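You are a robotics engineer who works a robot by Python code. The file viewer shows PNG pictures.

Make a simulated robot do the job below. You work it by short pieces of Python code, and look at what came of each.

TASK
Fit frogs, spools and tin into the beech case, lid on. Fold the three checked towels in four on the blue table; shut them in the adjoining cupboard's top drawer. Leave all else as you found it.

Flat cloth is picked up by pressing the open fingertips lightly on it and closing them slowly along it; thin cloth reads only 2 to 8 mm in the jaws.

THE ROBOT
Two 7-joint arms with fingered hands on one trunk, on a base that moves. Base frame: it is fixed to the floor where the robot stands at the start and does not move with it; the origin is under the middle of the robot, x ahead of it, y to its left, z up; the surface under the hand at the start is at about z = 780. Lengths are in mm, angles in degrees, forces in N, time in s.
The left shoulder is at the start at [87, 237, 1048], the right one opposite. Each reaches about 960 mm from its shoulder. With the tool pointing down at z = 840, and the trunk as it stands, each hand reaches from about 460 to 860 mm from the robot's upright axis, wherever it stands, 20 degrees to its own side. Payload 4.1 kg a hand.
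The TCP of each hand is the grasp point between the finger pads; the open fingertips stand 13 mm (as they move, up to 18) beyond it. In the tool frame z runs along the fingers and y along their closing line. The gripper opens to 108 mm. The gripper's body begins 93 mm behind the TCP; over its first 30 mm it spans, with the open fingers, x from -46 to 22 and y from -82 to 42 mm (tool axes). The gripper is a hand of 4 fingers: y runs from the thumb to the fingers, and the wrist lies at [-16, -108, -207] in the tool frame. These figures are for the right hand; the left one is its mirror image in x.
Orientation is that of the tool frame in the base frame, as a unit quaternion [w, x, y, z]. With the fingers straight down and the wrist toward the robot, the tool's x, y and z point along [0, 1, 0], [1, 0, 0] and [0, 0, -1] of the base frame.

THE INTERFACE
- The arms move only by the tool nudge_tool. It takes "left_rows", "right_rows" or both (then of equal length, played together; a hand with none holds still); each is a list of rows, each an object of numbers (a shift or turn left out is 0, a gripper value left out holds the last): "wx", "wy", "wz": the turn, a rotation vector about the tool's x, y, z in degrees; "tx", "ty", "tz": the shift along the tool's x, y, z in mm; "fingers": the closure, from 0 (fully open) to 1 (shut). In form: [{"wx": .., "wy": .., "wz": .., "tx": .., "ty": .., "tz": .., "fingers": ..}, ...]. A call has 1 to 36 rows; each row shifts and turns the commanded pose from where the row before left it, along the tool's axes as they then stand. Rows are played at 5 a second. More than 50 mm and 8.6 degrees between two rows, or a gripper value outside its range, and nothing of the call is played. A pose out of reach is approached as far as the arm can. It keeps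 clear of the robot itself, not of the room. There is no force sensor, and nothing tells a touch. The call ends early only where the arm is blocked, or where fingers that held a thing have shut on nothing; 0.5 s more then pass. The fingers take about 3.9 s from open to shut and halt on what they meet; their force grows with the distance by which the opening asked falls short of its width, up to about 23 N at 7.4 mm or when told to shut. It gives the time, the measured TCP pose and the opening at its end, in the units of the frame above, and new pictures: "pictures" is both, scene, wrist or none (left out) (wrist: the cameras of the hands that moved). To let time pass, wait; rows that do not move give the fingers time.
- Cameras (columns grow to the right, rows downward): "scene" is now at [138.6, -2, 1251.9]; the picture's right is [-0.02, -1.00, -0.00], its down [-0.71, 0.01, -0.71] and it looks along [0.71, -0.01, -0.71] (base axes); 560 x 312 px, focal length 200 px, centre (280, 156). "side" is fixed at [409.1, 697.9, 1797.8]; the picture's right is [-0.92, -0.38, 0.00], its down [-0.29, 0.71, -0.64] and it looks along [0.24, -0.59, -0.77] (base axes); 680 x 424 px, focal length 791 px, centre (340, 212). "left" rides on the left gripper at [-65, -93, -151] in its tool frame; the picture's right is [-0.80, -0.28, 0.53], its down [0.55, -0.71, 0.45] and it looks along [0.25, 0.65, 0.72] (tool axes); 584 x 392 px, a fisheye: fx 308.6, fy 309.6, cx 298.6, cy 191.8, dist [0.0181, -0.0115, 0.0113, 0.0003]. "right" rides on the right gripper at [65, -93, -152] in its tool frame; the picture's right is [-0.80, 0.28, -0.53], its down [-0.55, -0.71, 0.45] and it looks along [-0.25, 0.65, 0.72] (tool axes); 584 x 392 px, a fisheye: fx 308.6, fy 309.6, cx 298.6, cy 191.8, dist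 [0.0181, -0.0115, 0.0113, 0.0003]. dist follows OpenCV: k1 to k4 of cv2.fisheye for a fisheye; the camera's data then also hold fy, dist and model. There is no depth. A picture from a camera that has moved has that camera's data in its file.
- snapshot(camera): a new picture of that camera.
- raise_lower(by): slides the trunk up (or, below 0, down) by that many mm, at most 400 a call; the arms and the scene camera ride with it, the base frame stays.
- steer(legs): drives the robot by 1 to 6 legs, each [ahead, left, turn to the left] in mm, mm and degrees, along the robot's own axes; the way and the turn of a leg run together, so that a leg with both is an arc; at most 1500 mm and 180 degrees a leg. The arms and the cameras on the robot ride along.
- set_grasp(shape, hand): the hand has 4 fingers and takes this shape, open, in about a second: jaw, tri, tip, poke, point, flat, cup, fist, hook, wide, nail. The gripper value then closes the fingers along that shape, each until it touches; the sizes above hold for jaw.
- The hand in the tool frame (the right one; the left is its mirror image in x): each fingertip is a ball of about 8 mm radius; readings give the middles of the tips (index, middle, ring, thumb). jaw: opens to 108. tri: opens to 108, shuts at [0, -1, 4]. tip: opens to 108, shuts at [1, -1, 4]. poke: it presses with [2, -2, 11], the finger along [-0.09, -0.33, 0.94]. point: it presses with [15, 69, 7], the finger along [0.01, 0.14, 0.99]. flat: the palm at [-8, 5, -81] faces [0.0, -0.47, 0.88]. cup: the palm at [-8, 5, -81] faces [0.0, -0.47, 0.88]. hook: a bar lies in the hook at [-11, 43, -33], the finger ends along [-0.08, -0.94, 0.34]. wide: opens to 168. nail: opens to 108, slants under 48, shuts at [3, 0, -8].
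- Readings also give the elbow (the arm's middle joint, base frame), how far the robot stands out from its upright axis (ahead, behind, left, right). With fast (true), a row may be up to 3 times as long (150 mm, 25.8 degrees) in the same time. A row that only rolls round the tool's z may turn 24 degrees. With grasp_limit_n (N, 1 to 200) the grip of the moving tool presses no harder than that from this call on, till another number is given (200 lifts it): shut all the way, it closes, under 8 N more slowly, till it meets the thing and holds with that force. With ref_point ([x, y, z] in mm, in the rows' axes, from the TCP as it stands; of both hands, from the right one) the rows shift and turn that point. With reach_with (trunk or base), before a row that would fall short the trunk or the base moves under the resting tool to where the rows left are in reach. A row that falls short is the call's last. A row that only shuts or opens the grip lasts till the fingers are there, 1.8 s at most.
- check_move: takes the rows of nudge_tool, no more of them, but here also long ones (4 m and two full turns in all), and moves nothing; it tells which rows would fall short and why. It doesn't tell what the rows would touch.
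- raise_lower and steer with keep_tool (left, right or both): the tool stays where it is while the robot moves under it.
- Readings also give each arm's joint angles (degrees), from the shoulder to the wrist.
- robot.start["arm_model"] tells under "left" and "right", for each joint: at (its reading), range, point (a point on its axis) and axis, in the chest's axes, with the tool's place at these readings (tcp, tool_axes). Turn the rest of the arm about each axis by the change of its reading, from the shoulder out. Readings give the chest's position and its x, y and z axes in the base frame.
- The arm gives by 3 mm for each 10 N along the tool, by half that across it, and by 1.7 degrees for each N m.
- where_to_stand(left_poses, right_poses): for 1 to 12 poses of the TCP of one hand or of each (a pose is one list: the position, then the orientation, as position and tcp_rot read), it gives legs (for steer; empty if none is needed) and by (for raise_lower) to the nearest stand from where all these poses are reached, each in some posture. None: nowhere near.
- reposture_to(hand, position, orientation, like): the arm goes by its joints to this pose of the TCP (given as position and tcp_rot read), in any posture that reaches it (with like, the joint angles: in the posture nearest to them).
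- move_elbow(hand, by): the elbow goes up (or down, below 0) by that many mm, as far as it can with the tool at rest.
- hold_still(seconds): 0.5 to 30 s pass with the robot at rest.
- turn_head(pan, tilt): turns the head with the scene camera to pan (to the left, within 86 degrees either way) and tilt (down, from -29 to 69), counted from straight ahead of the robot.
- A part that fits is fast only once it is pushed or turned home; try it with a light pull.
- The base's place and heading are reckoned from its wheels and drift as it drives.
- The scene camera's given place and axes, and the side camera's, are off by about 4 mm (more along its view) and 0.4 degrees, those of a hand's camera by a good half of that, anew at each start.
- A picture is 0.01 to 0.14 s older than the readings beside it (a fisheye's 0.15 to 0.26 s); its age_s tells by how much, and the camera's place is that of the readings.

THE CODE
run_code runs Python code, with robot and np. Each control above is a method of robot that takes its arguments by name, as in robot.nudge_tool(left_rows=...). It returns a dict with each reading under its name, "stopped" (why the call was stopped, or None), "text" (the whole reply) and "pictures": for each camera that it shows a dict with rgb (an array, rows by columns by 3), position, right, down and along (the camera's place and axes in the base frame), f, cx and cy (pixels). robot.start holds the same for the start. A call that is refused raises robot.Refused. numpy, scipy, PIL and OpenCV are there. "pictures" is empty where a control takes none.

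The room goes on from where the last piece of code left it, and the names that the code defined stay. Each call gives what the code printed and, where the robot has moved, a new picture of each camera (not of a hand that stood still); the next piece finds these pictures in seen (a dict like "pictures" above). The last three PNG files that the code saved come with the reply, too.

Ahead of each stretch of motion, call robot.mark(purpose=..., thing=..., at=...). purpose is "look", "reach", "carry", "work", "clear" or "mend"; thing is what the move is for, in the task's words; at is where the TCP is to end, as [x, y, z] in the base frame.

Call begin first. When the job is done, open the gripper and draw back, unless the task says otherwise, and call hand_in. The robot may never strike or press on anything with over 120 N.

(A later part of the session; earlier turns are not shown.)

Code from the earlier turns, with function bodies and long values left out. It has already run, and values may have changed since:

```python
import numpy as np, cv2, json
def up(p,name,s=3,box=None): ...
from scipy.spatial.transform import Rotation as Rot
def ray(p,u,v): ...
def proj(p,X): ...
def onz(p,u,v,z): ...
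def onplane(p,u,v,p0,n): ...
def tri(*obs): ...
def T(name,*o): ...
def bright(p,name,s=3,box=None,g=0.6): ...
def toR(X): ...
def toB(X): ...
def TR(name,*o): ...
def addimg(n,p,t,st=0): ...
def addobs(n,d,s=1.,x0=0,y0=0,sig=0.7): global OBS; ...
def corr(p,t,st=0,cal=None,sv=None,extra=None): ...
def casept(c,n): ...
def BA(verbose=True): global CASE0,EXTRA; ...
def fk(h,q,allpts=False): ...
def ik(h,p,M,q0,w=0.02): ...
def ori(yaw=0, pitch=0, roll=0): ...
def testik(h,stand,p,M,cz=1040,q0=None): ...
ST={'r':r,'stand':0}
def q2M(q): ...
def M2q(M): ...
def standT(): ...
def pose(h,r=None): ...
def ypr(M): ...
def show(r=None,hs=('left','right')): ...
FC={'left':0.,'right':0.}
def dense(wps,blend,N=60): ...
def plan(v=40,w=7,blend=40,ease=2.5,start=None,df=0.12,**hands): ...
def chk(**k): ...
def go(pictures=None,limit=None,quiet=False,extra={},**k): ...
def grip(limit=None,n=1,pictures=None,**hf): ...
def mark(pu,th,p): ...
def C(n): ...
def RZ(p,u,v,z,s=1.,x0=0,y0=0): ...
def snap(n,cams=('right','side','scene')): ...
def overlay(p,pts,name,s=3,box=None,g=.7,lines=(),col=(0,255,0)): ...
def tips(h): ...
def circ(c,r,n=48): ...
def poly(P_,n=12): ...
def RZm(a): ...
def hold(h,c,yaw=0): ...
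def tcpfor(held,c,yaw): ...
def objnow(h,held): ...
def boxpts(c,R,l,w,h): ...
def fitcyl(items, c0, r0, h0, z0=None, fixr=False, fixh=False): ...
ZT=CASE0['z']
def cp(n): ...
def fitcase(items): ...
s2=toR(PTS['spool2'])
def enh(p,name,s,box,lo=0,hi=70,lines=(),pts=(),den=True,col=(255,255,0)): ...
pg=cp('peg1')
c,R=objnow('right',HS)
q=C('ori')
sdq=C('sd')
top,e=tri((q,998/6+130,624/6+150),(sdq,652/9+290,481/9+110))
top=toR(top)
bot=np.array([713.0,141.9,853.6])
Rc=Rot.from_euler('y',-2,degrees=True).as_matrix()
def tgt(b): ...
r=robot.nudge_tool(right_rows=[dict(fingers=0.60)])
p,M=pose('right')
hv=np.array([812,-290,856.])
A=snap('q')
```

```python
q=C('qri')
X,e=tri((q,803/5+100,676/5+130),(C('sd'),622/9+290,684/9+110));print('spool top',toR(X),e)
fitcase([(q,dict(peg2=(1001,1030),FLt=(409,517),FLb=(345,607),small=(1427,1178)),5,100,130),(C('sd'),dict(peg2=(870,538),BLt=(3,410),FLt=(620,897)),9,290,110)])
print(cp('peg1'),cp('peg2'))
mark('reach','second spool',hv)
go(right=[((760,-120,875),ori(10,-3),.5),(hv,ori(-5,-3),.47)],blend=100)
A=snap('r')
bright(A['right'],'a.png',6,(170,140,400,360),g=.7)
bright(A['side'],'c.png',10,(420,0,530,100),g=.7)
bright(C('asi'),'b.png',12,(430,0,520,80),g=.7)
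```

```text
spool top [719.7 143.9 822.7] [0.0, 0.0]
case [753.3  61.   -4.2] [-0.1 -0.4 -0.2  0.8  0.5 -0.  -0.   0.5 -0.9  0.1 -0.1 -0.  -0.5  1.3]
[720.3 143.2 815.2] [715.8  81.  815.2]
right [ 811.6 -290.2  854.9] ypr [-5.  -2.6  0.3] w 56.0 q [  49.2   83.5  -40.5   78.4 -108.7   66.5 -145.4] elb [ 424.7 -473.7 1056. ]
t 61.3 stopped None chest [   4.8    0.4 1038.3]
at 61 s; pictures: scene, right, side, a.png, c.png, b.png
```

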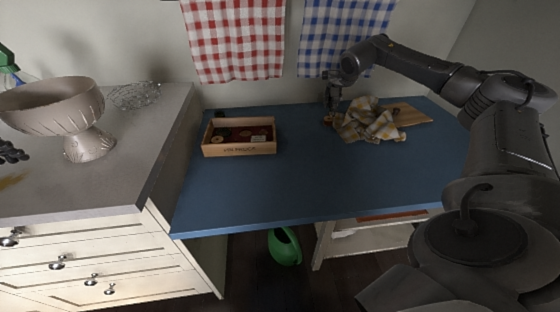

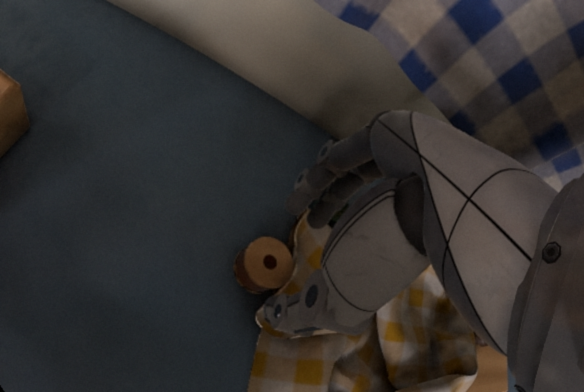

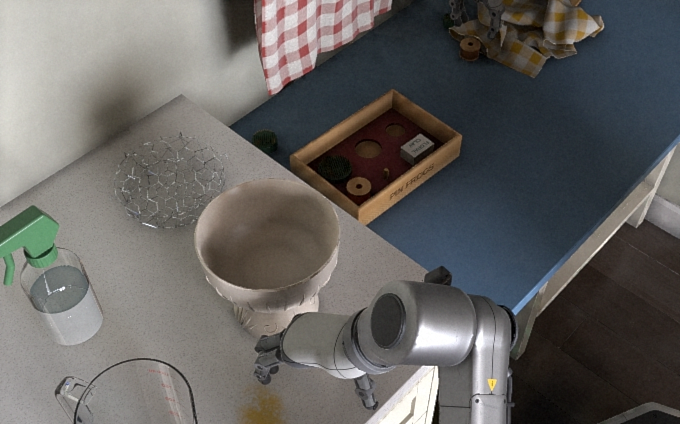

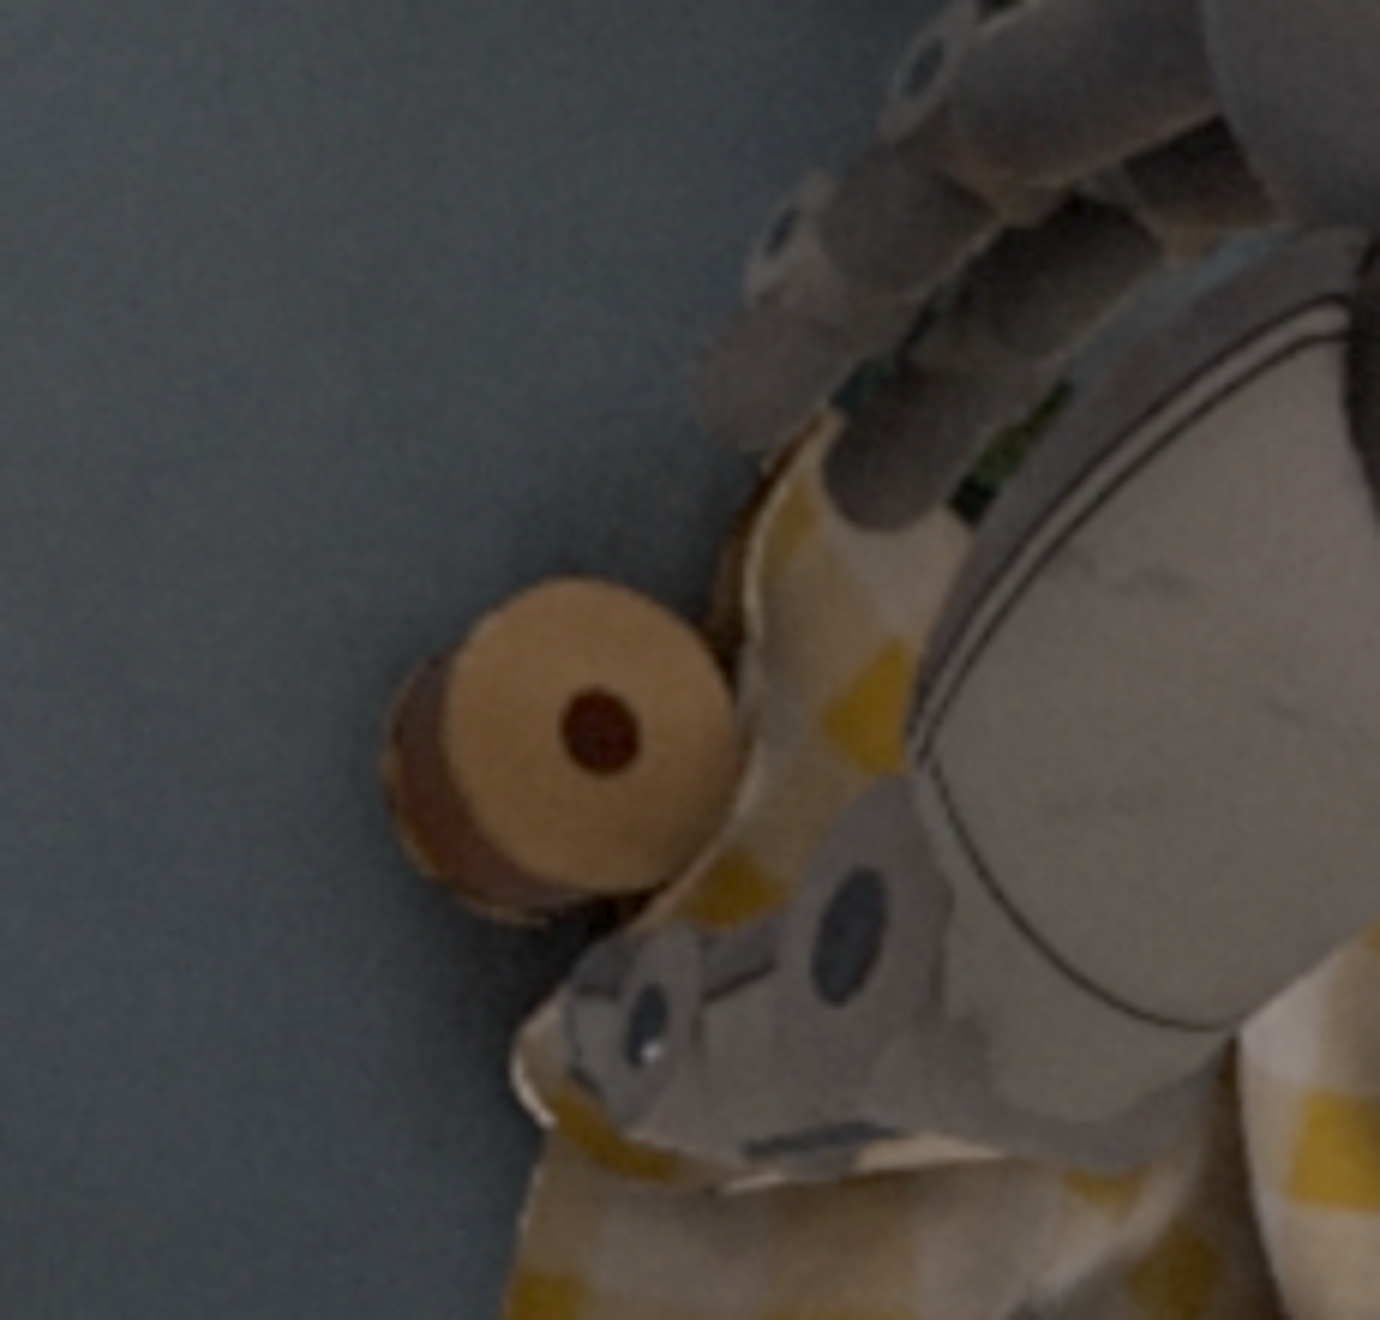

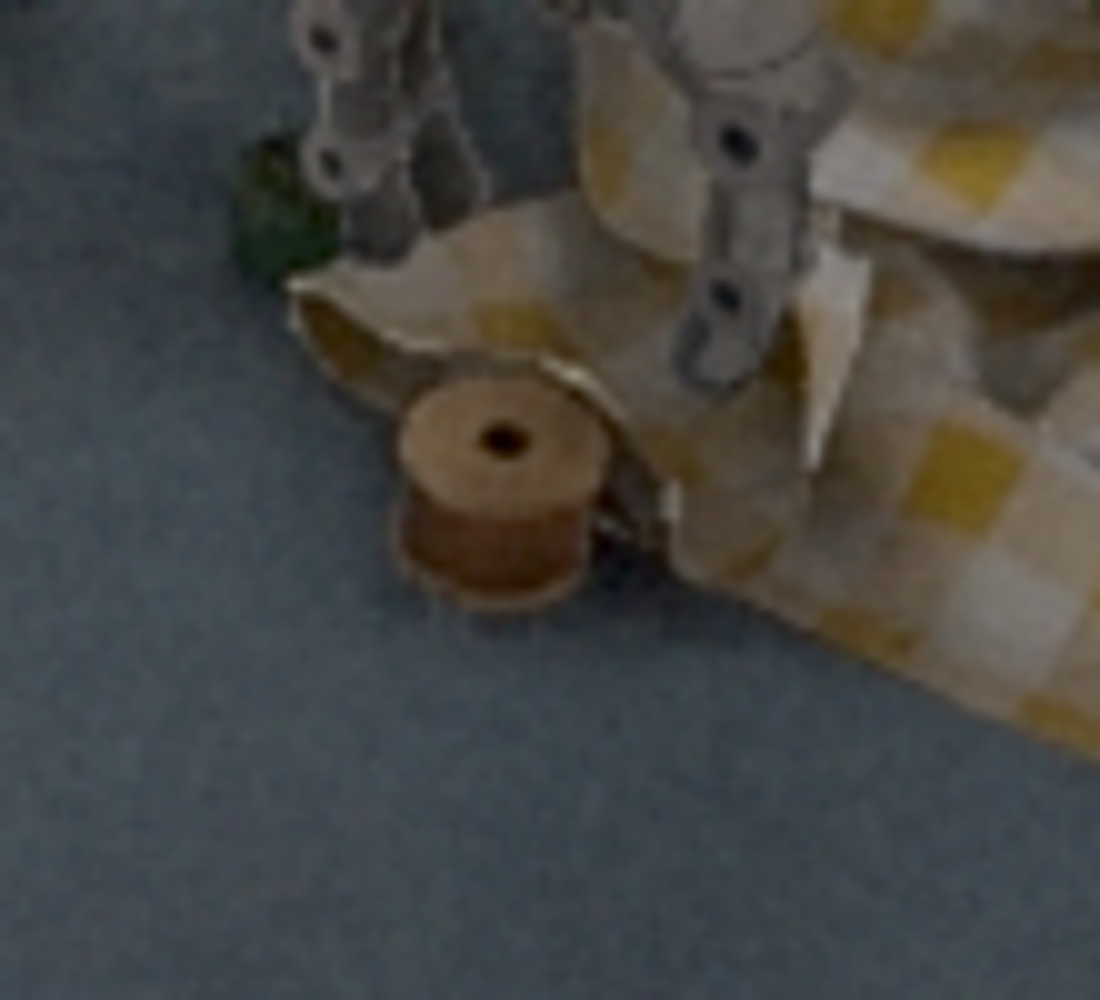

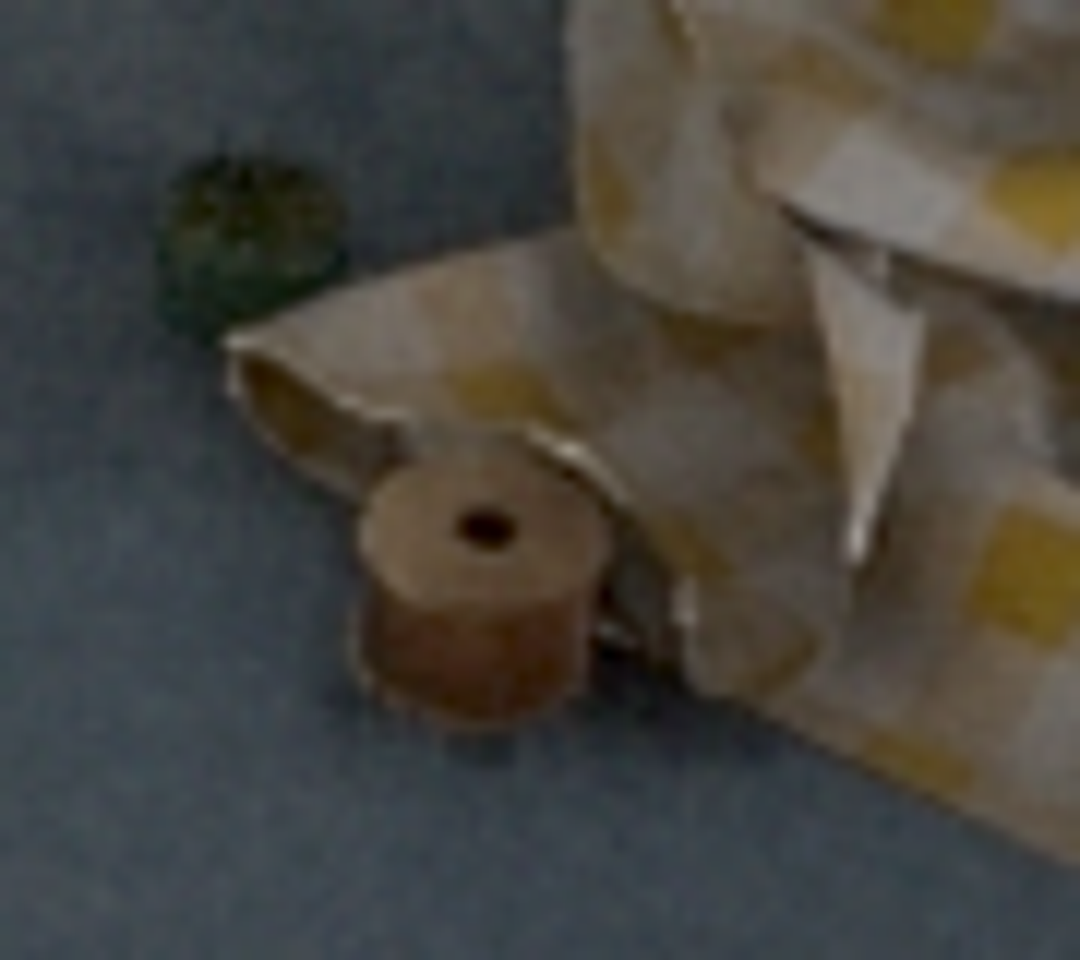

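```python
q=C('rri')
x=fitcyl([(q,0,[(383,765),(400,840),(450,895),(520,925),(398,690)],6,170,140),(q,1,[(570,577),(660,605),(720,670),(738,740),(690,860),(610,892),(480,615),(446,720),(475,810),(540,875)],6,170,140),(C('sd'),1,[(398,450),(610,450),(505,515)],10,420,0),(C('sd'),0,[(495,612),(420,588),(570,588)],10,420,0)],s2,20.6,25,fixr=True)
print(tri((q,600/6+170,732/6+140),(C('sd'),504/10+420,439/10)), RZ(q,600,732,ZT+x[3],6,170,140))
for a_,b in zip([(745,620),(830,410),(740,810),(520,1050)],[(400,345),(293,288),(560,365),(675,500)]):
    X,e=tri((q,a_[0]/6+170,a_[1]/6+140),(C('sd'),b[0]/10+420,b[1]/10));print(toR(X),e)
print(RZ(q,650,915,808,6,170,140))
print('small frog',RZ(C('sd'),252,240,ZT+14,12,430,0))
```

```text
cyl [ 820.8 -294.5   20.6   23.9] res [-0.6  0.2  0.1  0.8 -0.1 -0.1 -0.1  0.4 -0.1 -0.6 -0.1  0.4 -0.1 -0.3  0.1  0.1  0.2  0.4  0.5  0.  -0. ]
(array([ 666.3, -561.2,  809. ]), [0.3, 0.3]) [ 820.9 -294.8  806.5]
[ 854.4 -312.6  799.9] [5.1, 5.1]
[ 891.3 -319.2  795. ] [0.0, 0.0]
[ 817.2 -310.3  817.9] [2.8, 2.8]
[ 777.4 -292.2  817.7] [1.3, 1.3]
[ 800.7 -307.7  808. ]
small frog [ 905.9 -343.1  796.6]
at 61 s; pictures: none, as the robot has not moved
```

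```python
M=ori(-12,-3); g=np.array([820.8,-294.5,ZT+17.5])-M[:,2]*3.5+M[:,1]*1.5+M[:,0]*2
go(right=[(g+[0,2,28],M,.53),(g,)],v=[16,10],blend=10)
print(tips('right'))
grip(right=1,limit=8)
A=snap('s')
bright(A['right'],'a.png',7,(200,160,390,350),g=.6)
bright(A['side'],'c.png',10,(420,0,530,100),g=.6)
```

```text
right [ 822.6 -292.8  803.5] ypr [-12.  -3.  -0.] w 50.2 q [  48.3   79.6  -43.1   76.  -115.    65.7 -136.9] elb [ 436.4 -461.9 1035. ]
t 63.2 stopped None chest [   4.9    0.4 1038.3]
[[ 856.5 -290.1  798. ]
 [ 852.  -308.3  798.2]
 [ 812.8 -318.1  863.1]
 [ 788.4 -288.4  802. ]]
right w 31.0 [[9.8, 21.0, 3.6], [-8.4, 23.0, 3.9], [-26.7, -6.8, -64.0], [-2.0, -27.1, 2.9]] [ 822.6 -292.6  803.5] None
at 65 s; pictures: scene, right, side, a.png, c.png
```

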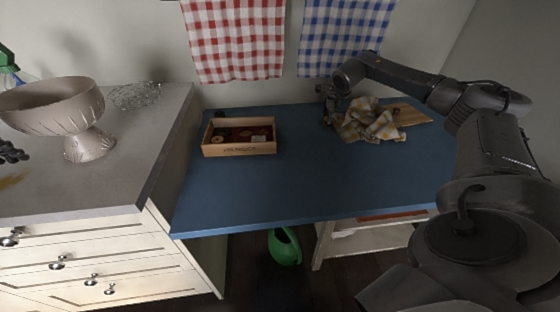

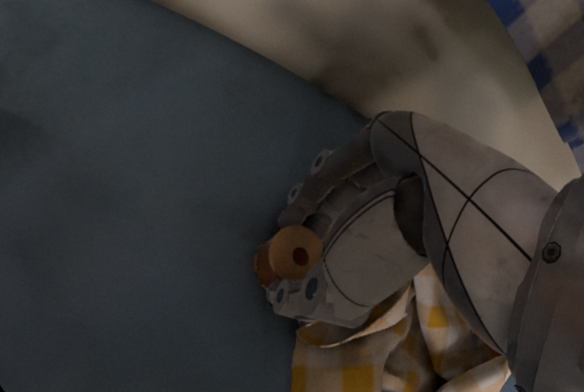

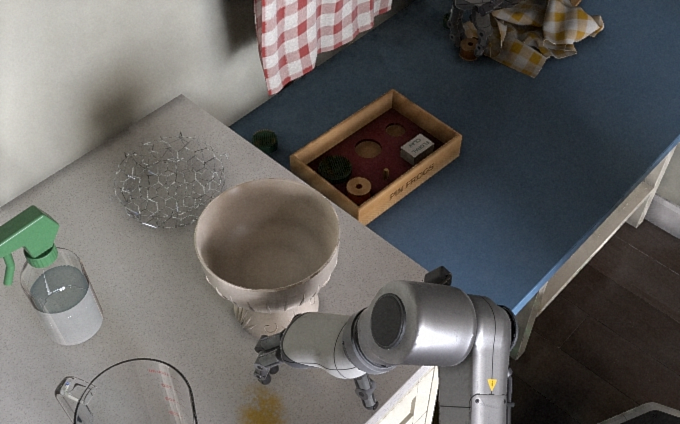

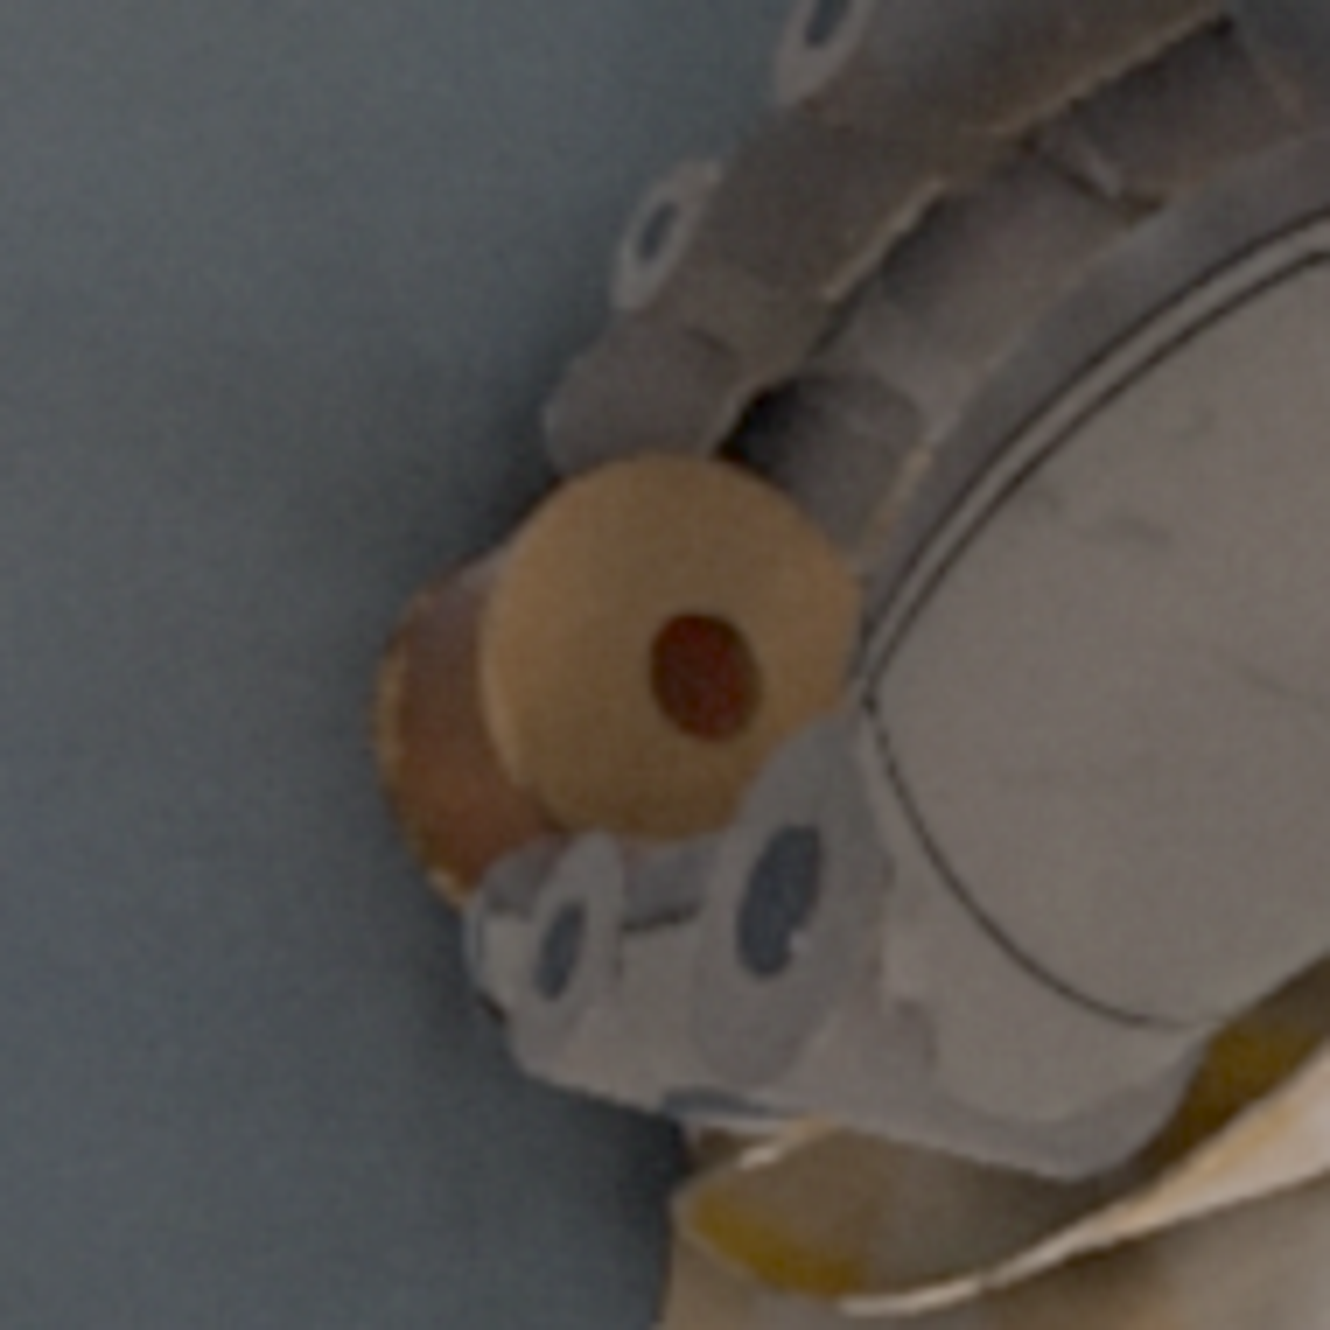

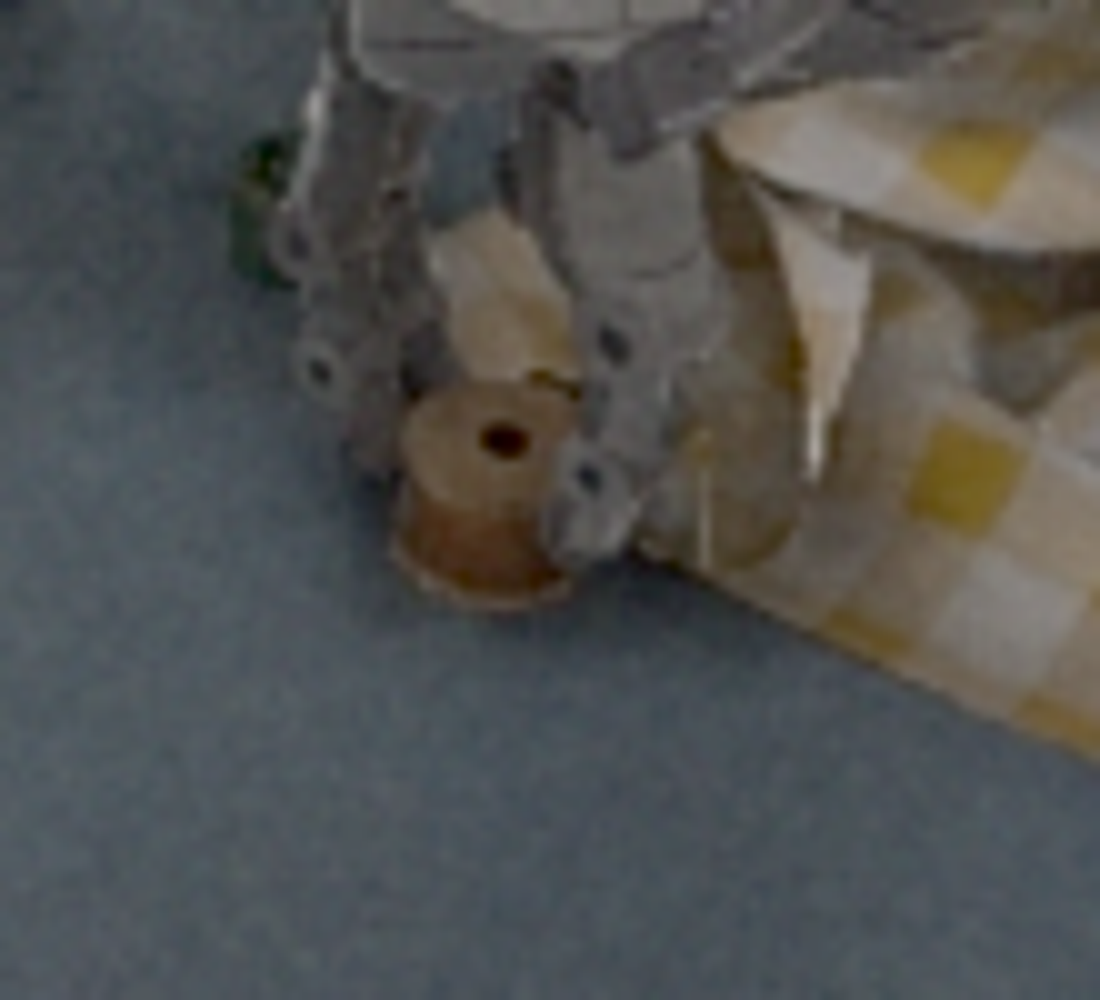

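```python
c0=RZ(C('sri'),704,678,ZT+25,7,200,160);print(c0)
HS=hold('right',(c0[0],c0[1],ZT))
p0,M0=pose('right')
pg=cp('peg2')
p1,M1=tcpfor(HS,pg+[0,0,36],48); print(p1,ypr(M1))
mark('carry','second spool',p1-[0,0,52])
go(right=[(p0+[-3,12,30],),(p0+[-30,70,60],RZm(8)@M0)],v=25,blend=20)
bright(robot.snapshot(camera='side')['pictures']['side'],'c.png',6,(380,0,560,130),g=.6)
```

```text
[ 820.3 -295.1  807.6]
[715.5  84.3 872.1] [36. -3. -0.]
right [ 792.6 -222.1  863.6] ypr [-4.2 -3.4 -0.2] w 29.8 q [  54.5   80.   -42.4   84.9 -113.    73.3 -137. ] elb [ 444.9 -453.3 1055. ]
t 66.6 stopped None chest [   4.9    0.5 1038.3]
at 67 s; pictures: scene, right, side, c.png
```

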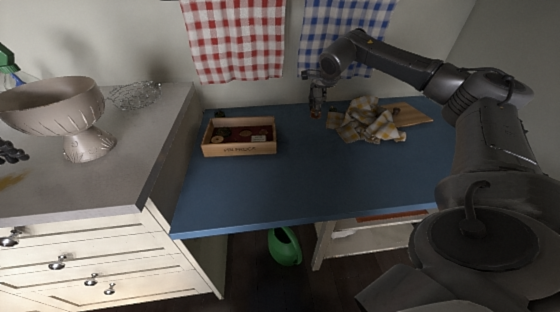

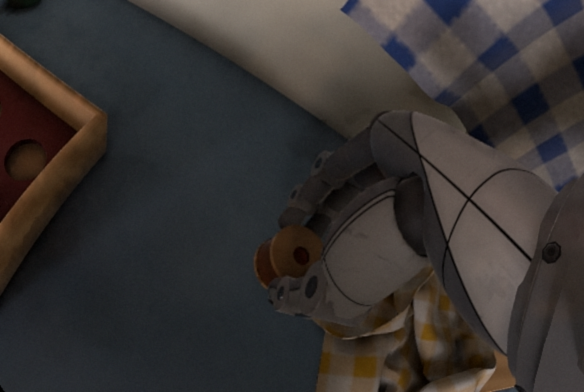

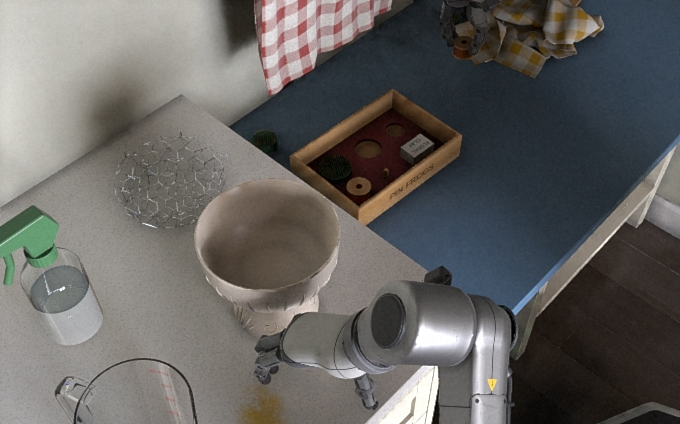

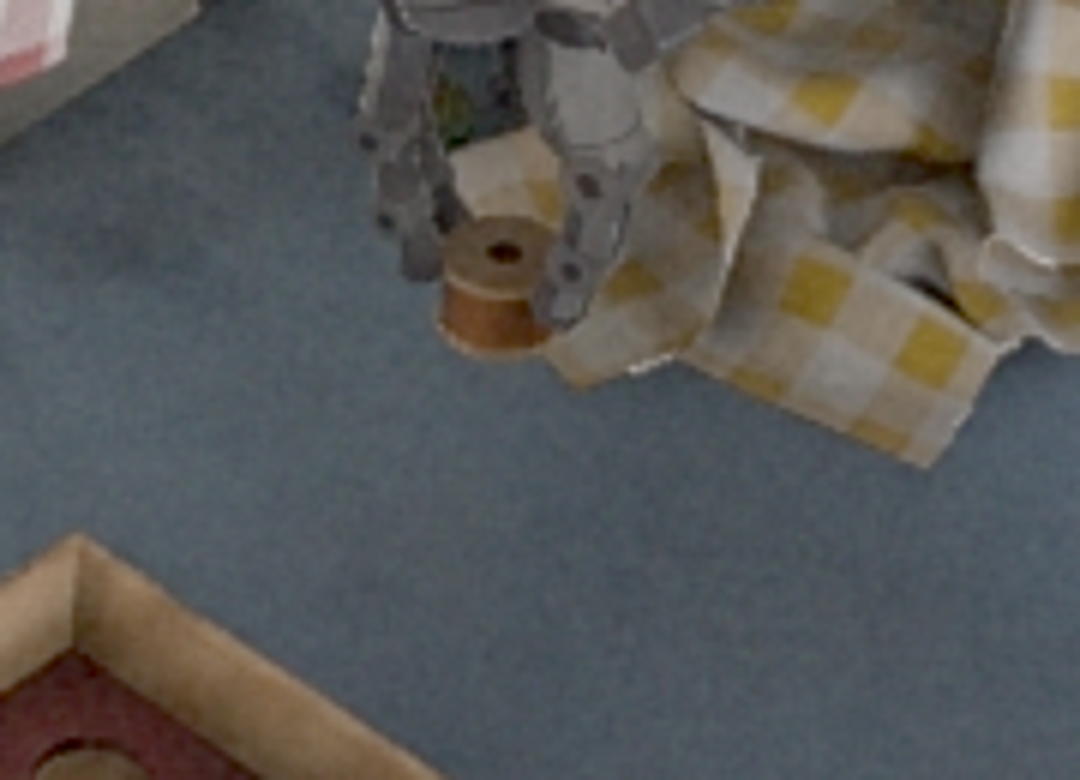

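```python
go(right=[((745,-70,874),RZm(28)@M0),(p1,M1)],blend=80)
A=snap('t')
c,R=objnow('right',HS);print(c)
overlay(C('tri'),[cp('peg1')+[0,0,3.6],cp('peg2'),cp('BLt'),cp('BLi'),cp('FLt')],'a.png',6,(130,130,380,380),g=.55,lines=[circ(c,20.6),circ(c+[0,0,24.7],5.8)])
bright(A['side'],'c.png',9,(290,100,440,230),g=.6)
```

```text
right [714.5  83.2 871.6] ypr [36.  -3.  -0.1] w 28.8 q [  68.3   53.6  -47.4   88.2 -113.8   75.6 -150.7] elb [ 533.8 -296.5 1021. ]
t 70.1 stopped None chest [   5.3    1.6 1040.6]
[714.9  79.9 850.7]
at 70 s; pictures: scene, right, side, a.png, c.png
```

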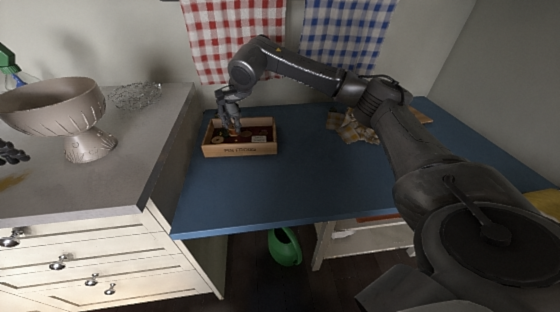

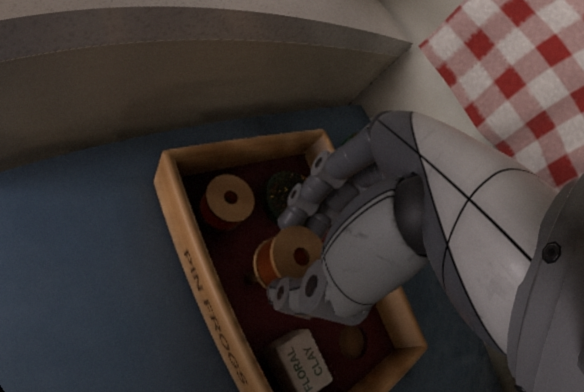

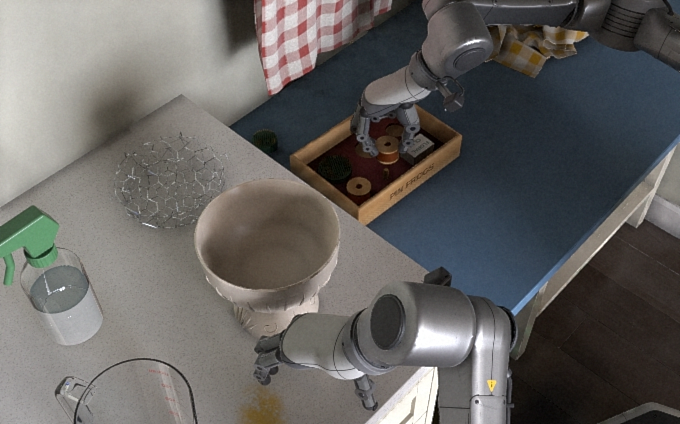

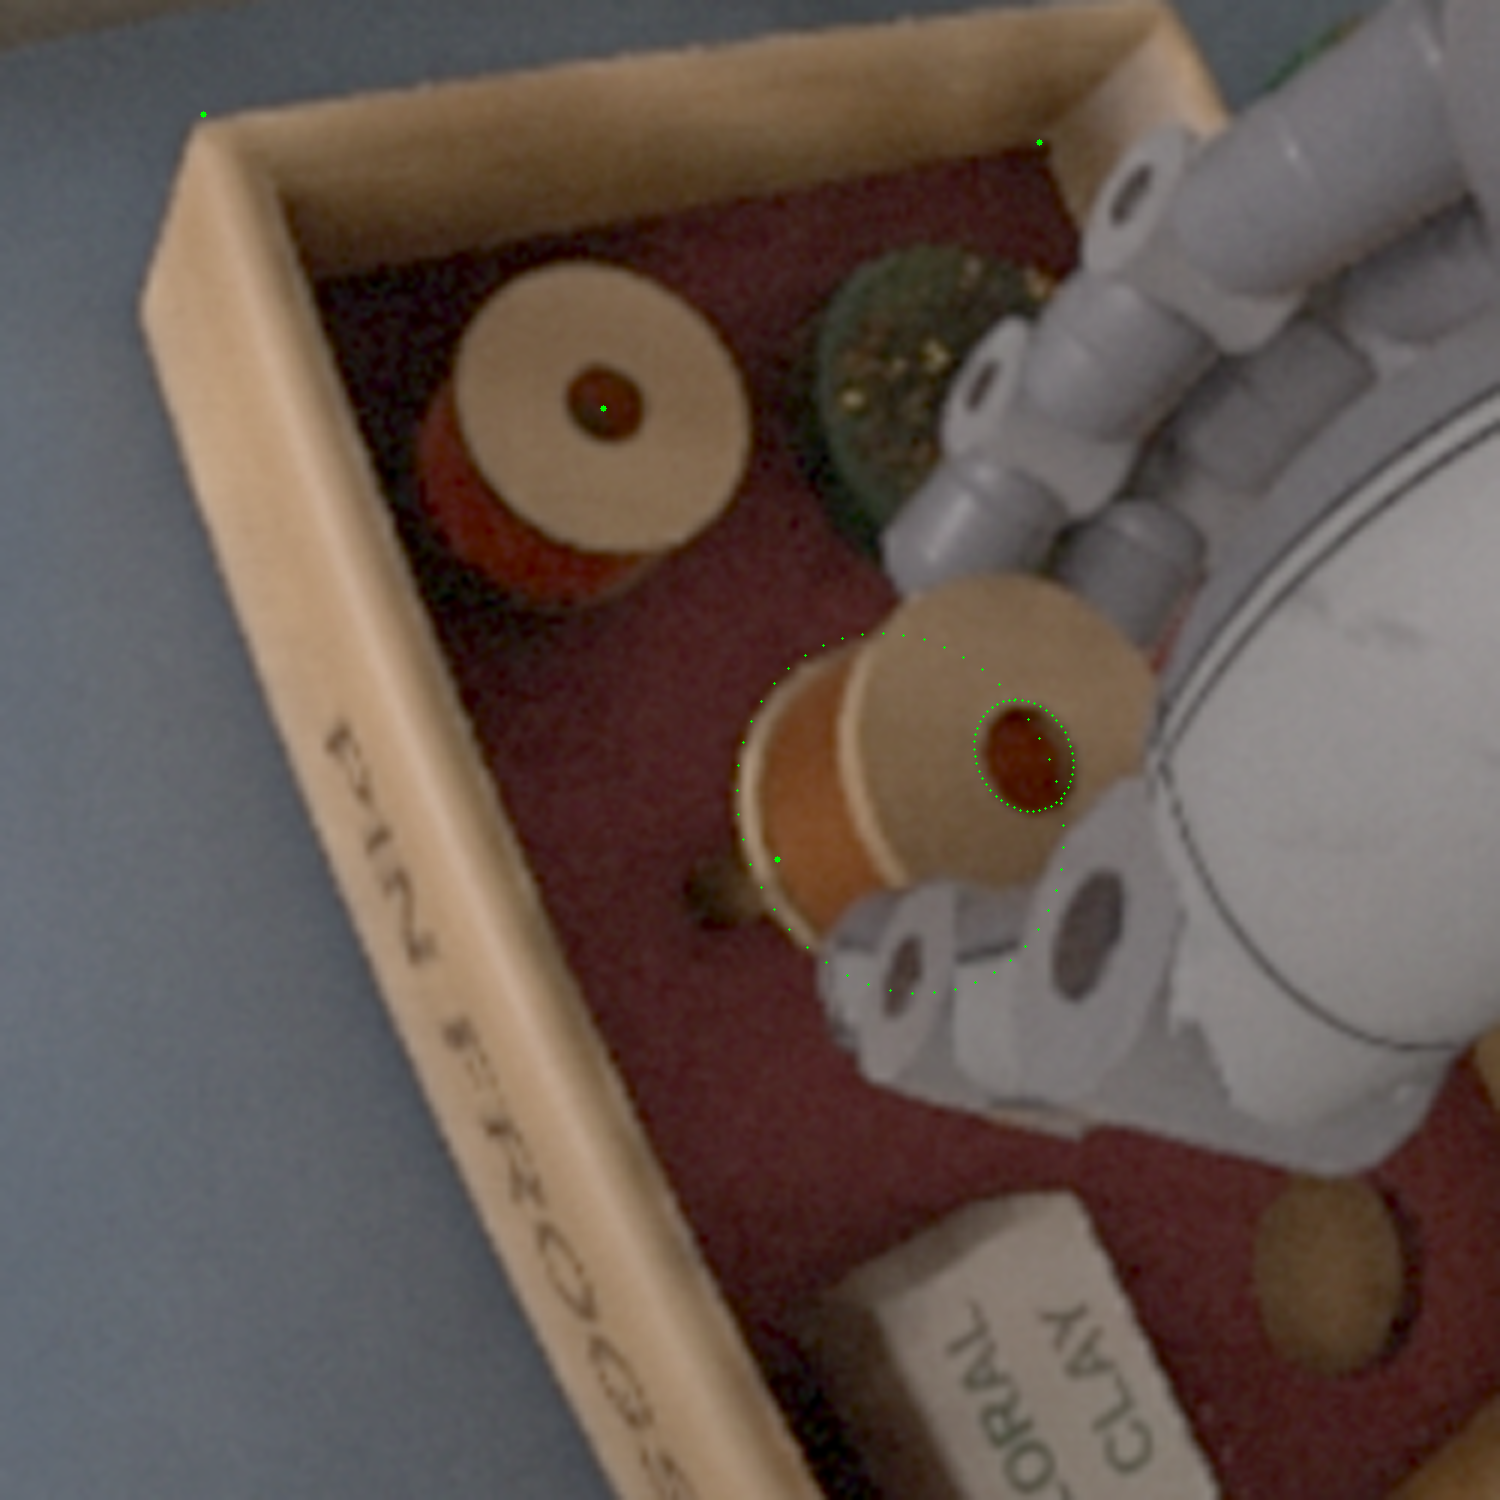

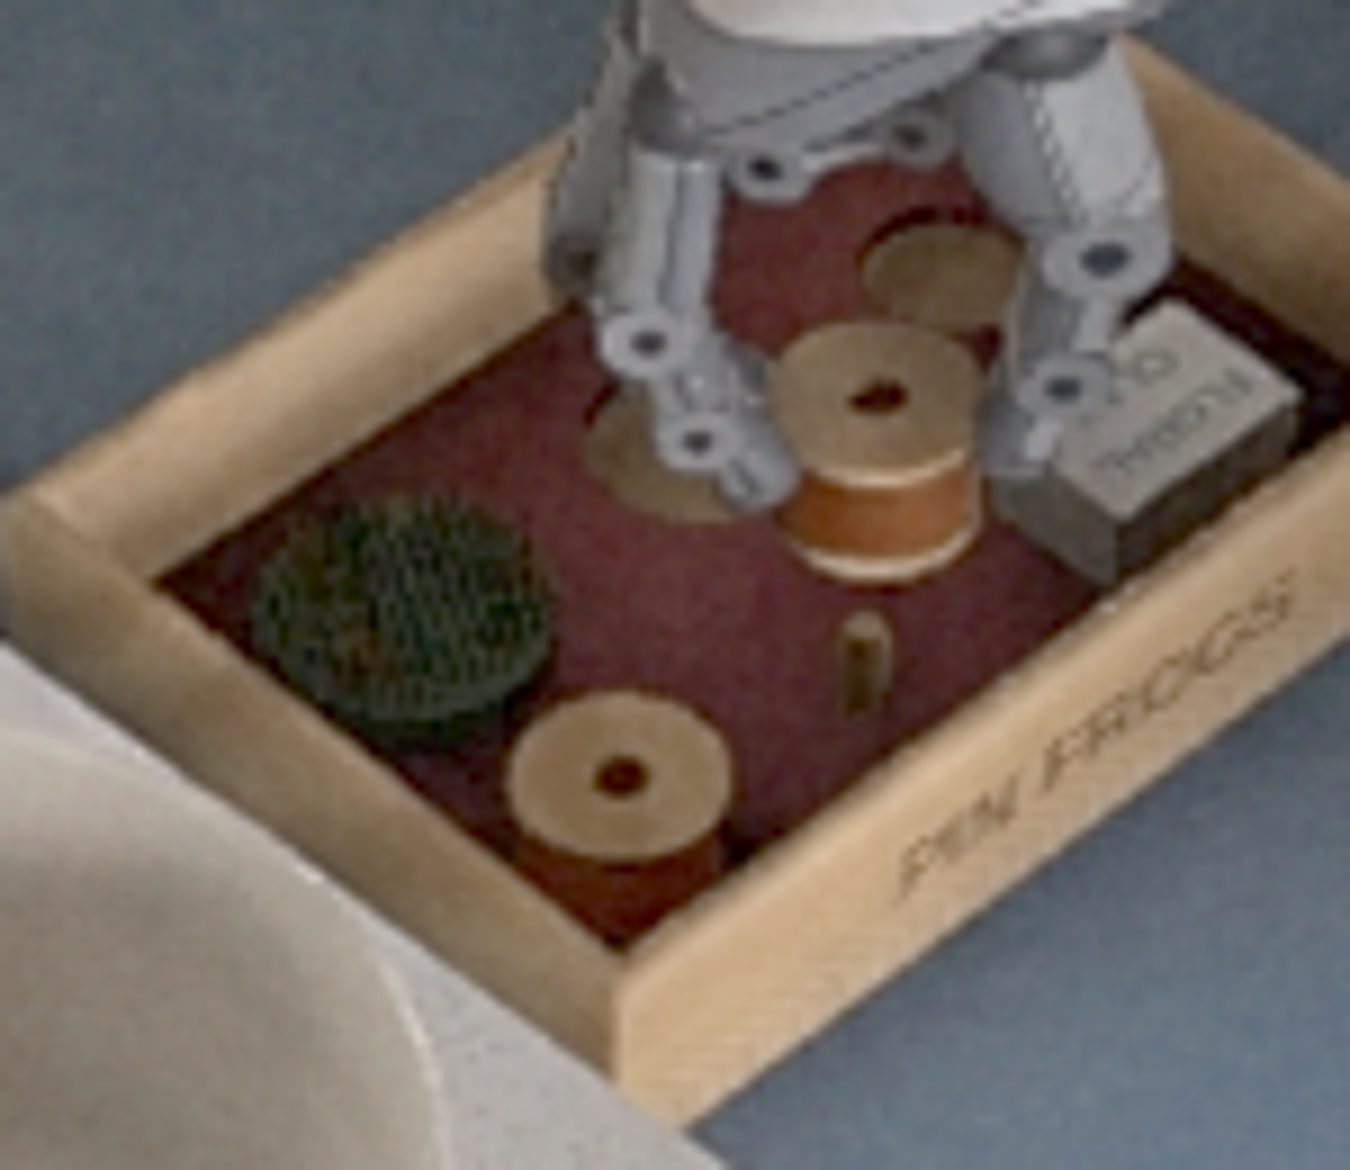

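```python
q=C('tri')
top,e=tri((q,1028/6+130,760/6+130),(sdq,878/9+290,397/9+100));top=toR(top);print(top,e)
X,e=tri((q,605/6+130,403/6+130),(sdq,622/9+290,777/9+100));print('first spool top',toR(X),e)
x=fitcyl([(q,0,[(737,795),(750,725),(795,672),(750,875),(790,935),(818,955)],6,130,130),(sdq,0,[(880,583),(815,563),(955,560),(978,515)],9,290,100)],c,20.6,0,z0=top[2]-25.3,fixr=True)
fitcase([(q,dict(FLt=(200,120),FLb=(140,312),BLi=(1045,147),small=(1337,1272)),6,130,130),(sdq,dict(peg2=(868,628),BLt=(3,500),FLt=(620,987)),9,290,100)])
pg=cp('peg2');print(pg)
p,M=pose('right'); bot=np.array([x[0],x[1],top[2]-25.3]); off=p-bot
go(right=[(np.r_[pg[:2],824]+off,),(np.r_[pg[:2],799]+off,)],v=[12,6],blend=4,ease=1.5)
A=snap('u')
overlay(C('uri'),[cp('FLt'),cp('BLi')],'a.png',5,(100,90,400,390),g=.55)
```

```text
[716.2  79.2 874.5] [0.5, 0.5]
first spool top [719.9 143.4 821. ] [0.3, 0.3]
cyl [715.4  79.5  20.6   0. ] res [ 0.   0.2 -0.6  0.6  0.2 -0.7  0.3 -0.4  0.1 -0.9]
case [752.8  60.2  -4. ] [-0.   0.3  0.8 -1.2 -1.1 -0.1  0.7  0.4 -0.  -0.   0.5 -0.   0.2  1.2]
[715.2  80.1 815.2]
right [714.8  83.7 821. ] ypr [36.  -3.  -0.1] w 28.5 q [  64.5   52.6  -49.3   88.4 -116.8   71.3 -149.9] elb [ 530.4 -298.8  996. ]
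t 72.2 stopped None chest [   5.3    1.6 1040.6]
at 72 s; pictures: scene, right, side, a.png
```

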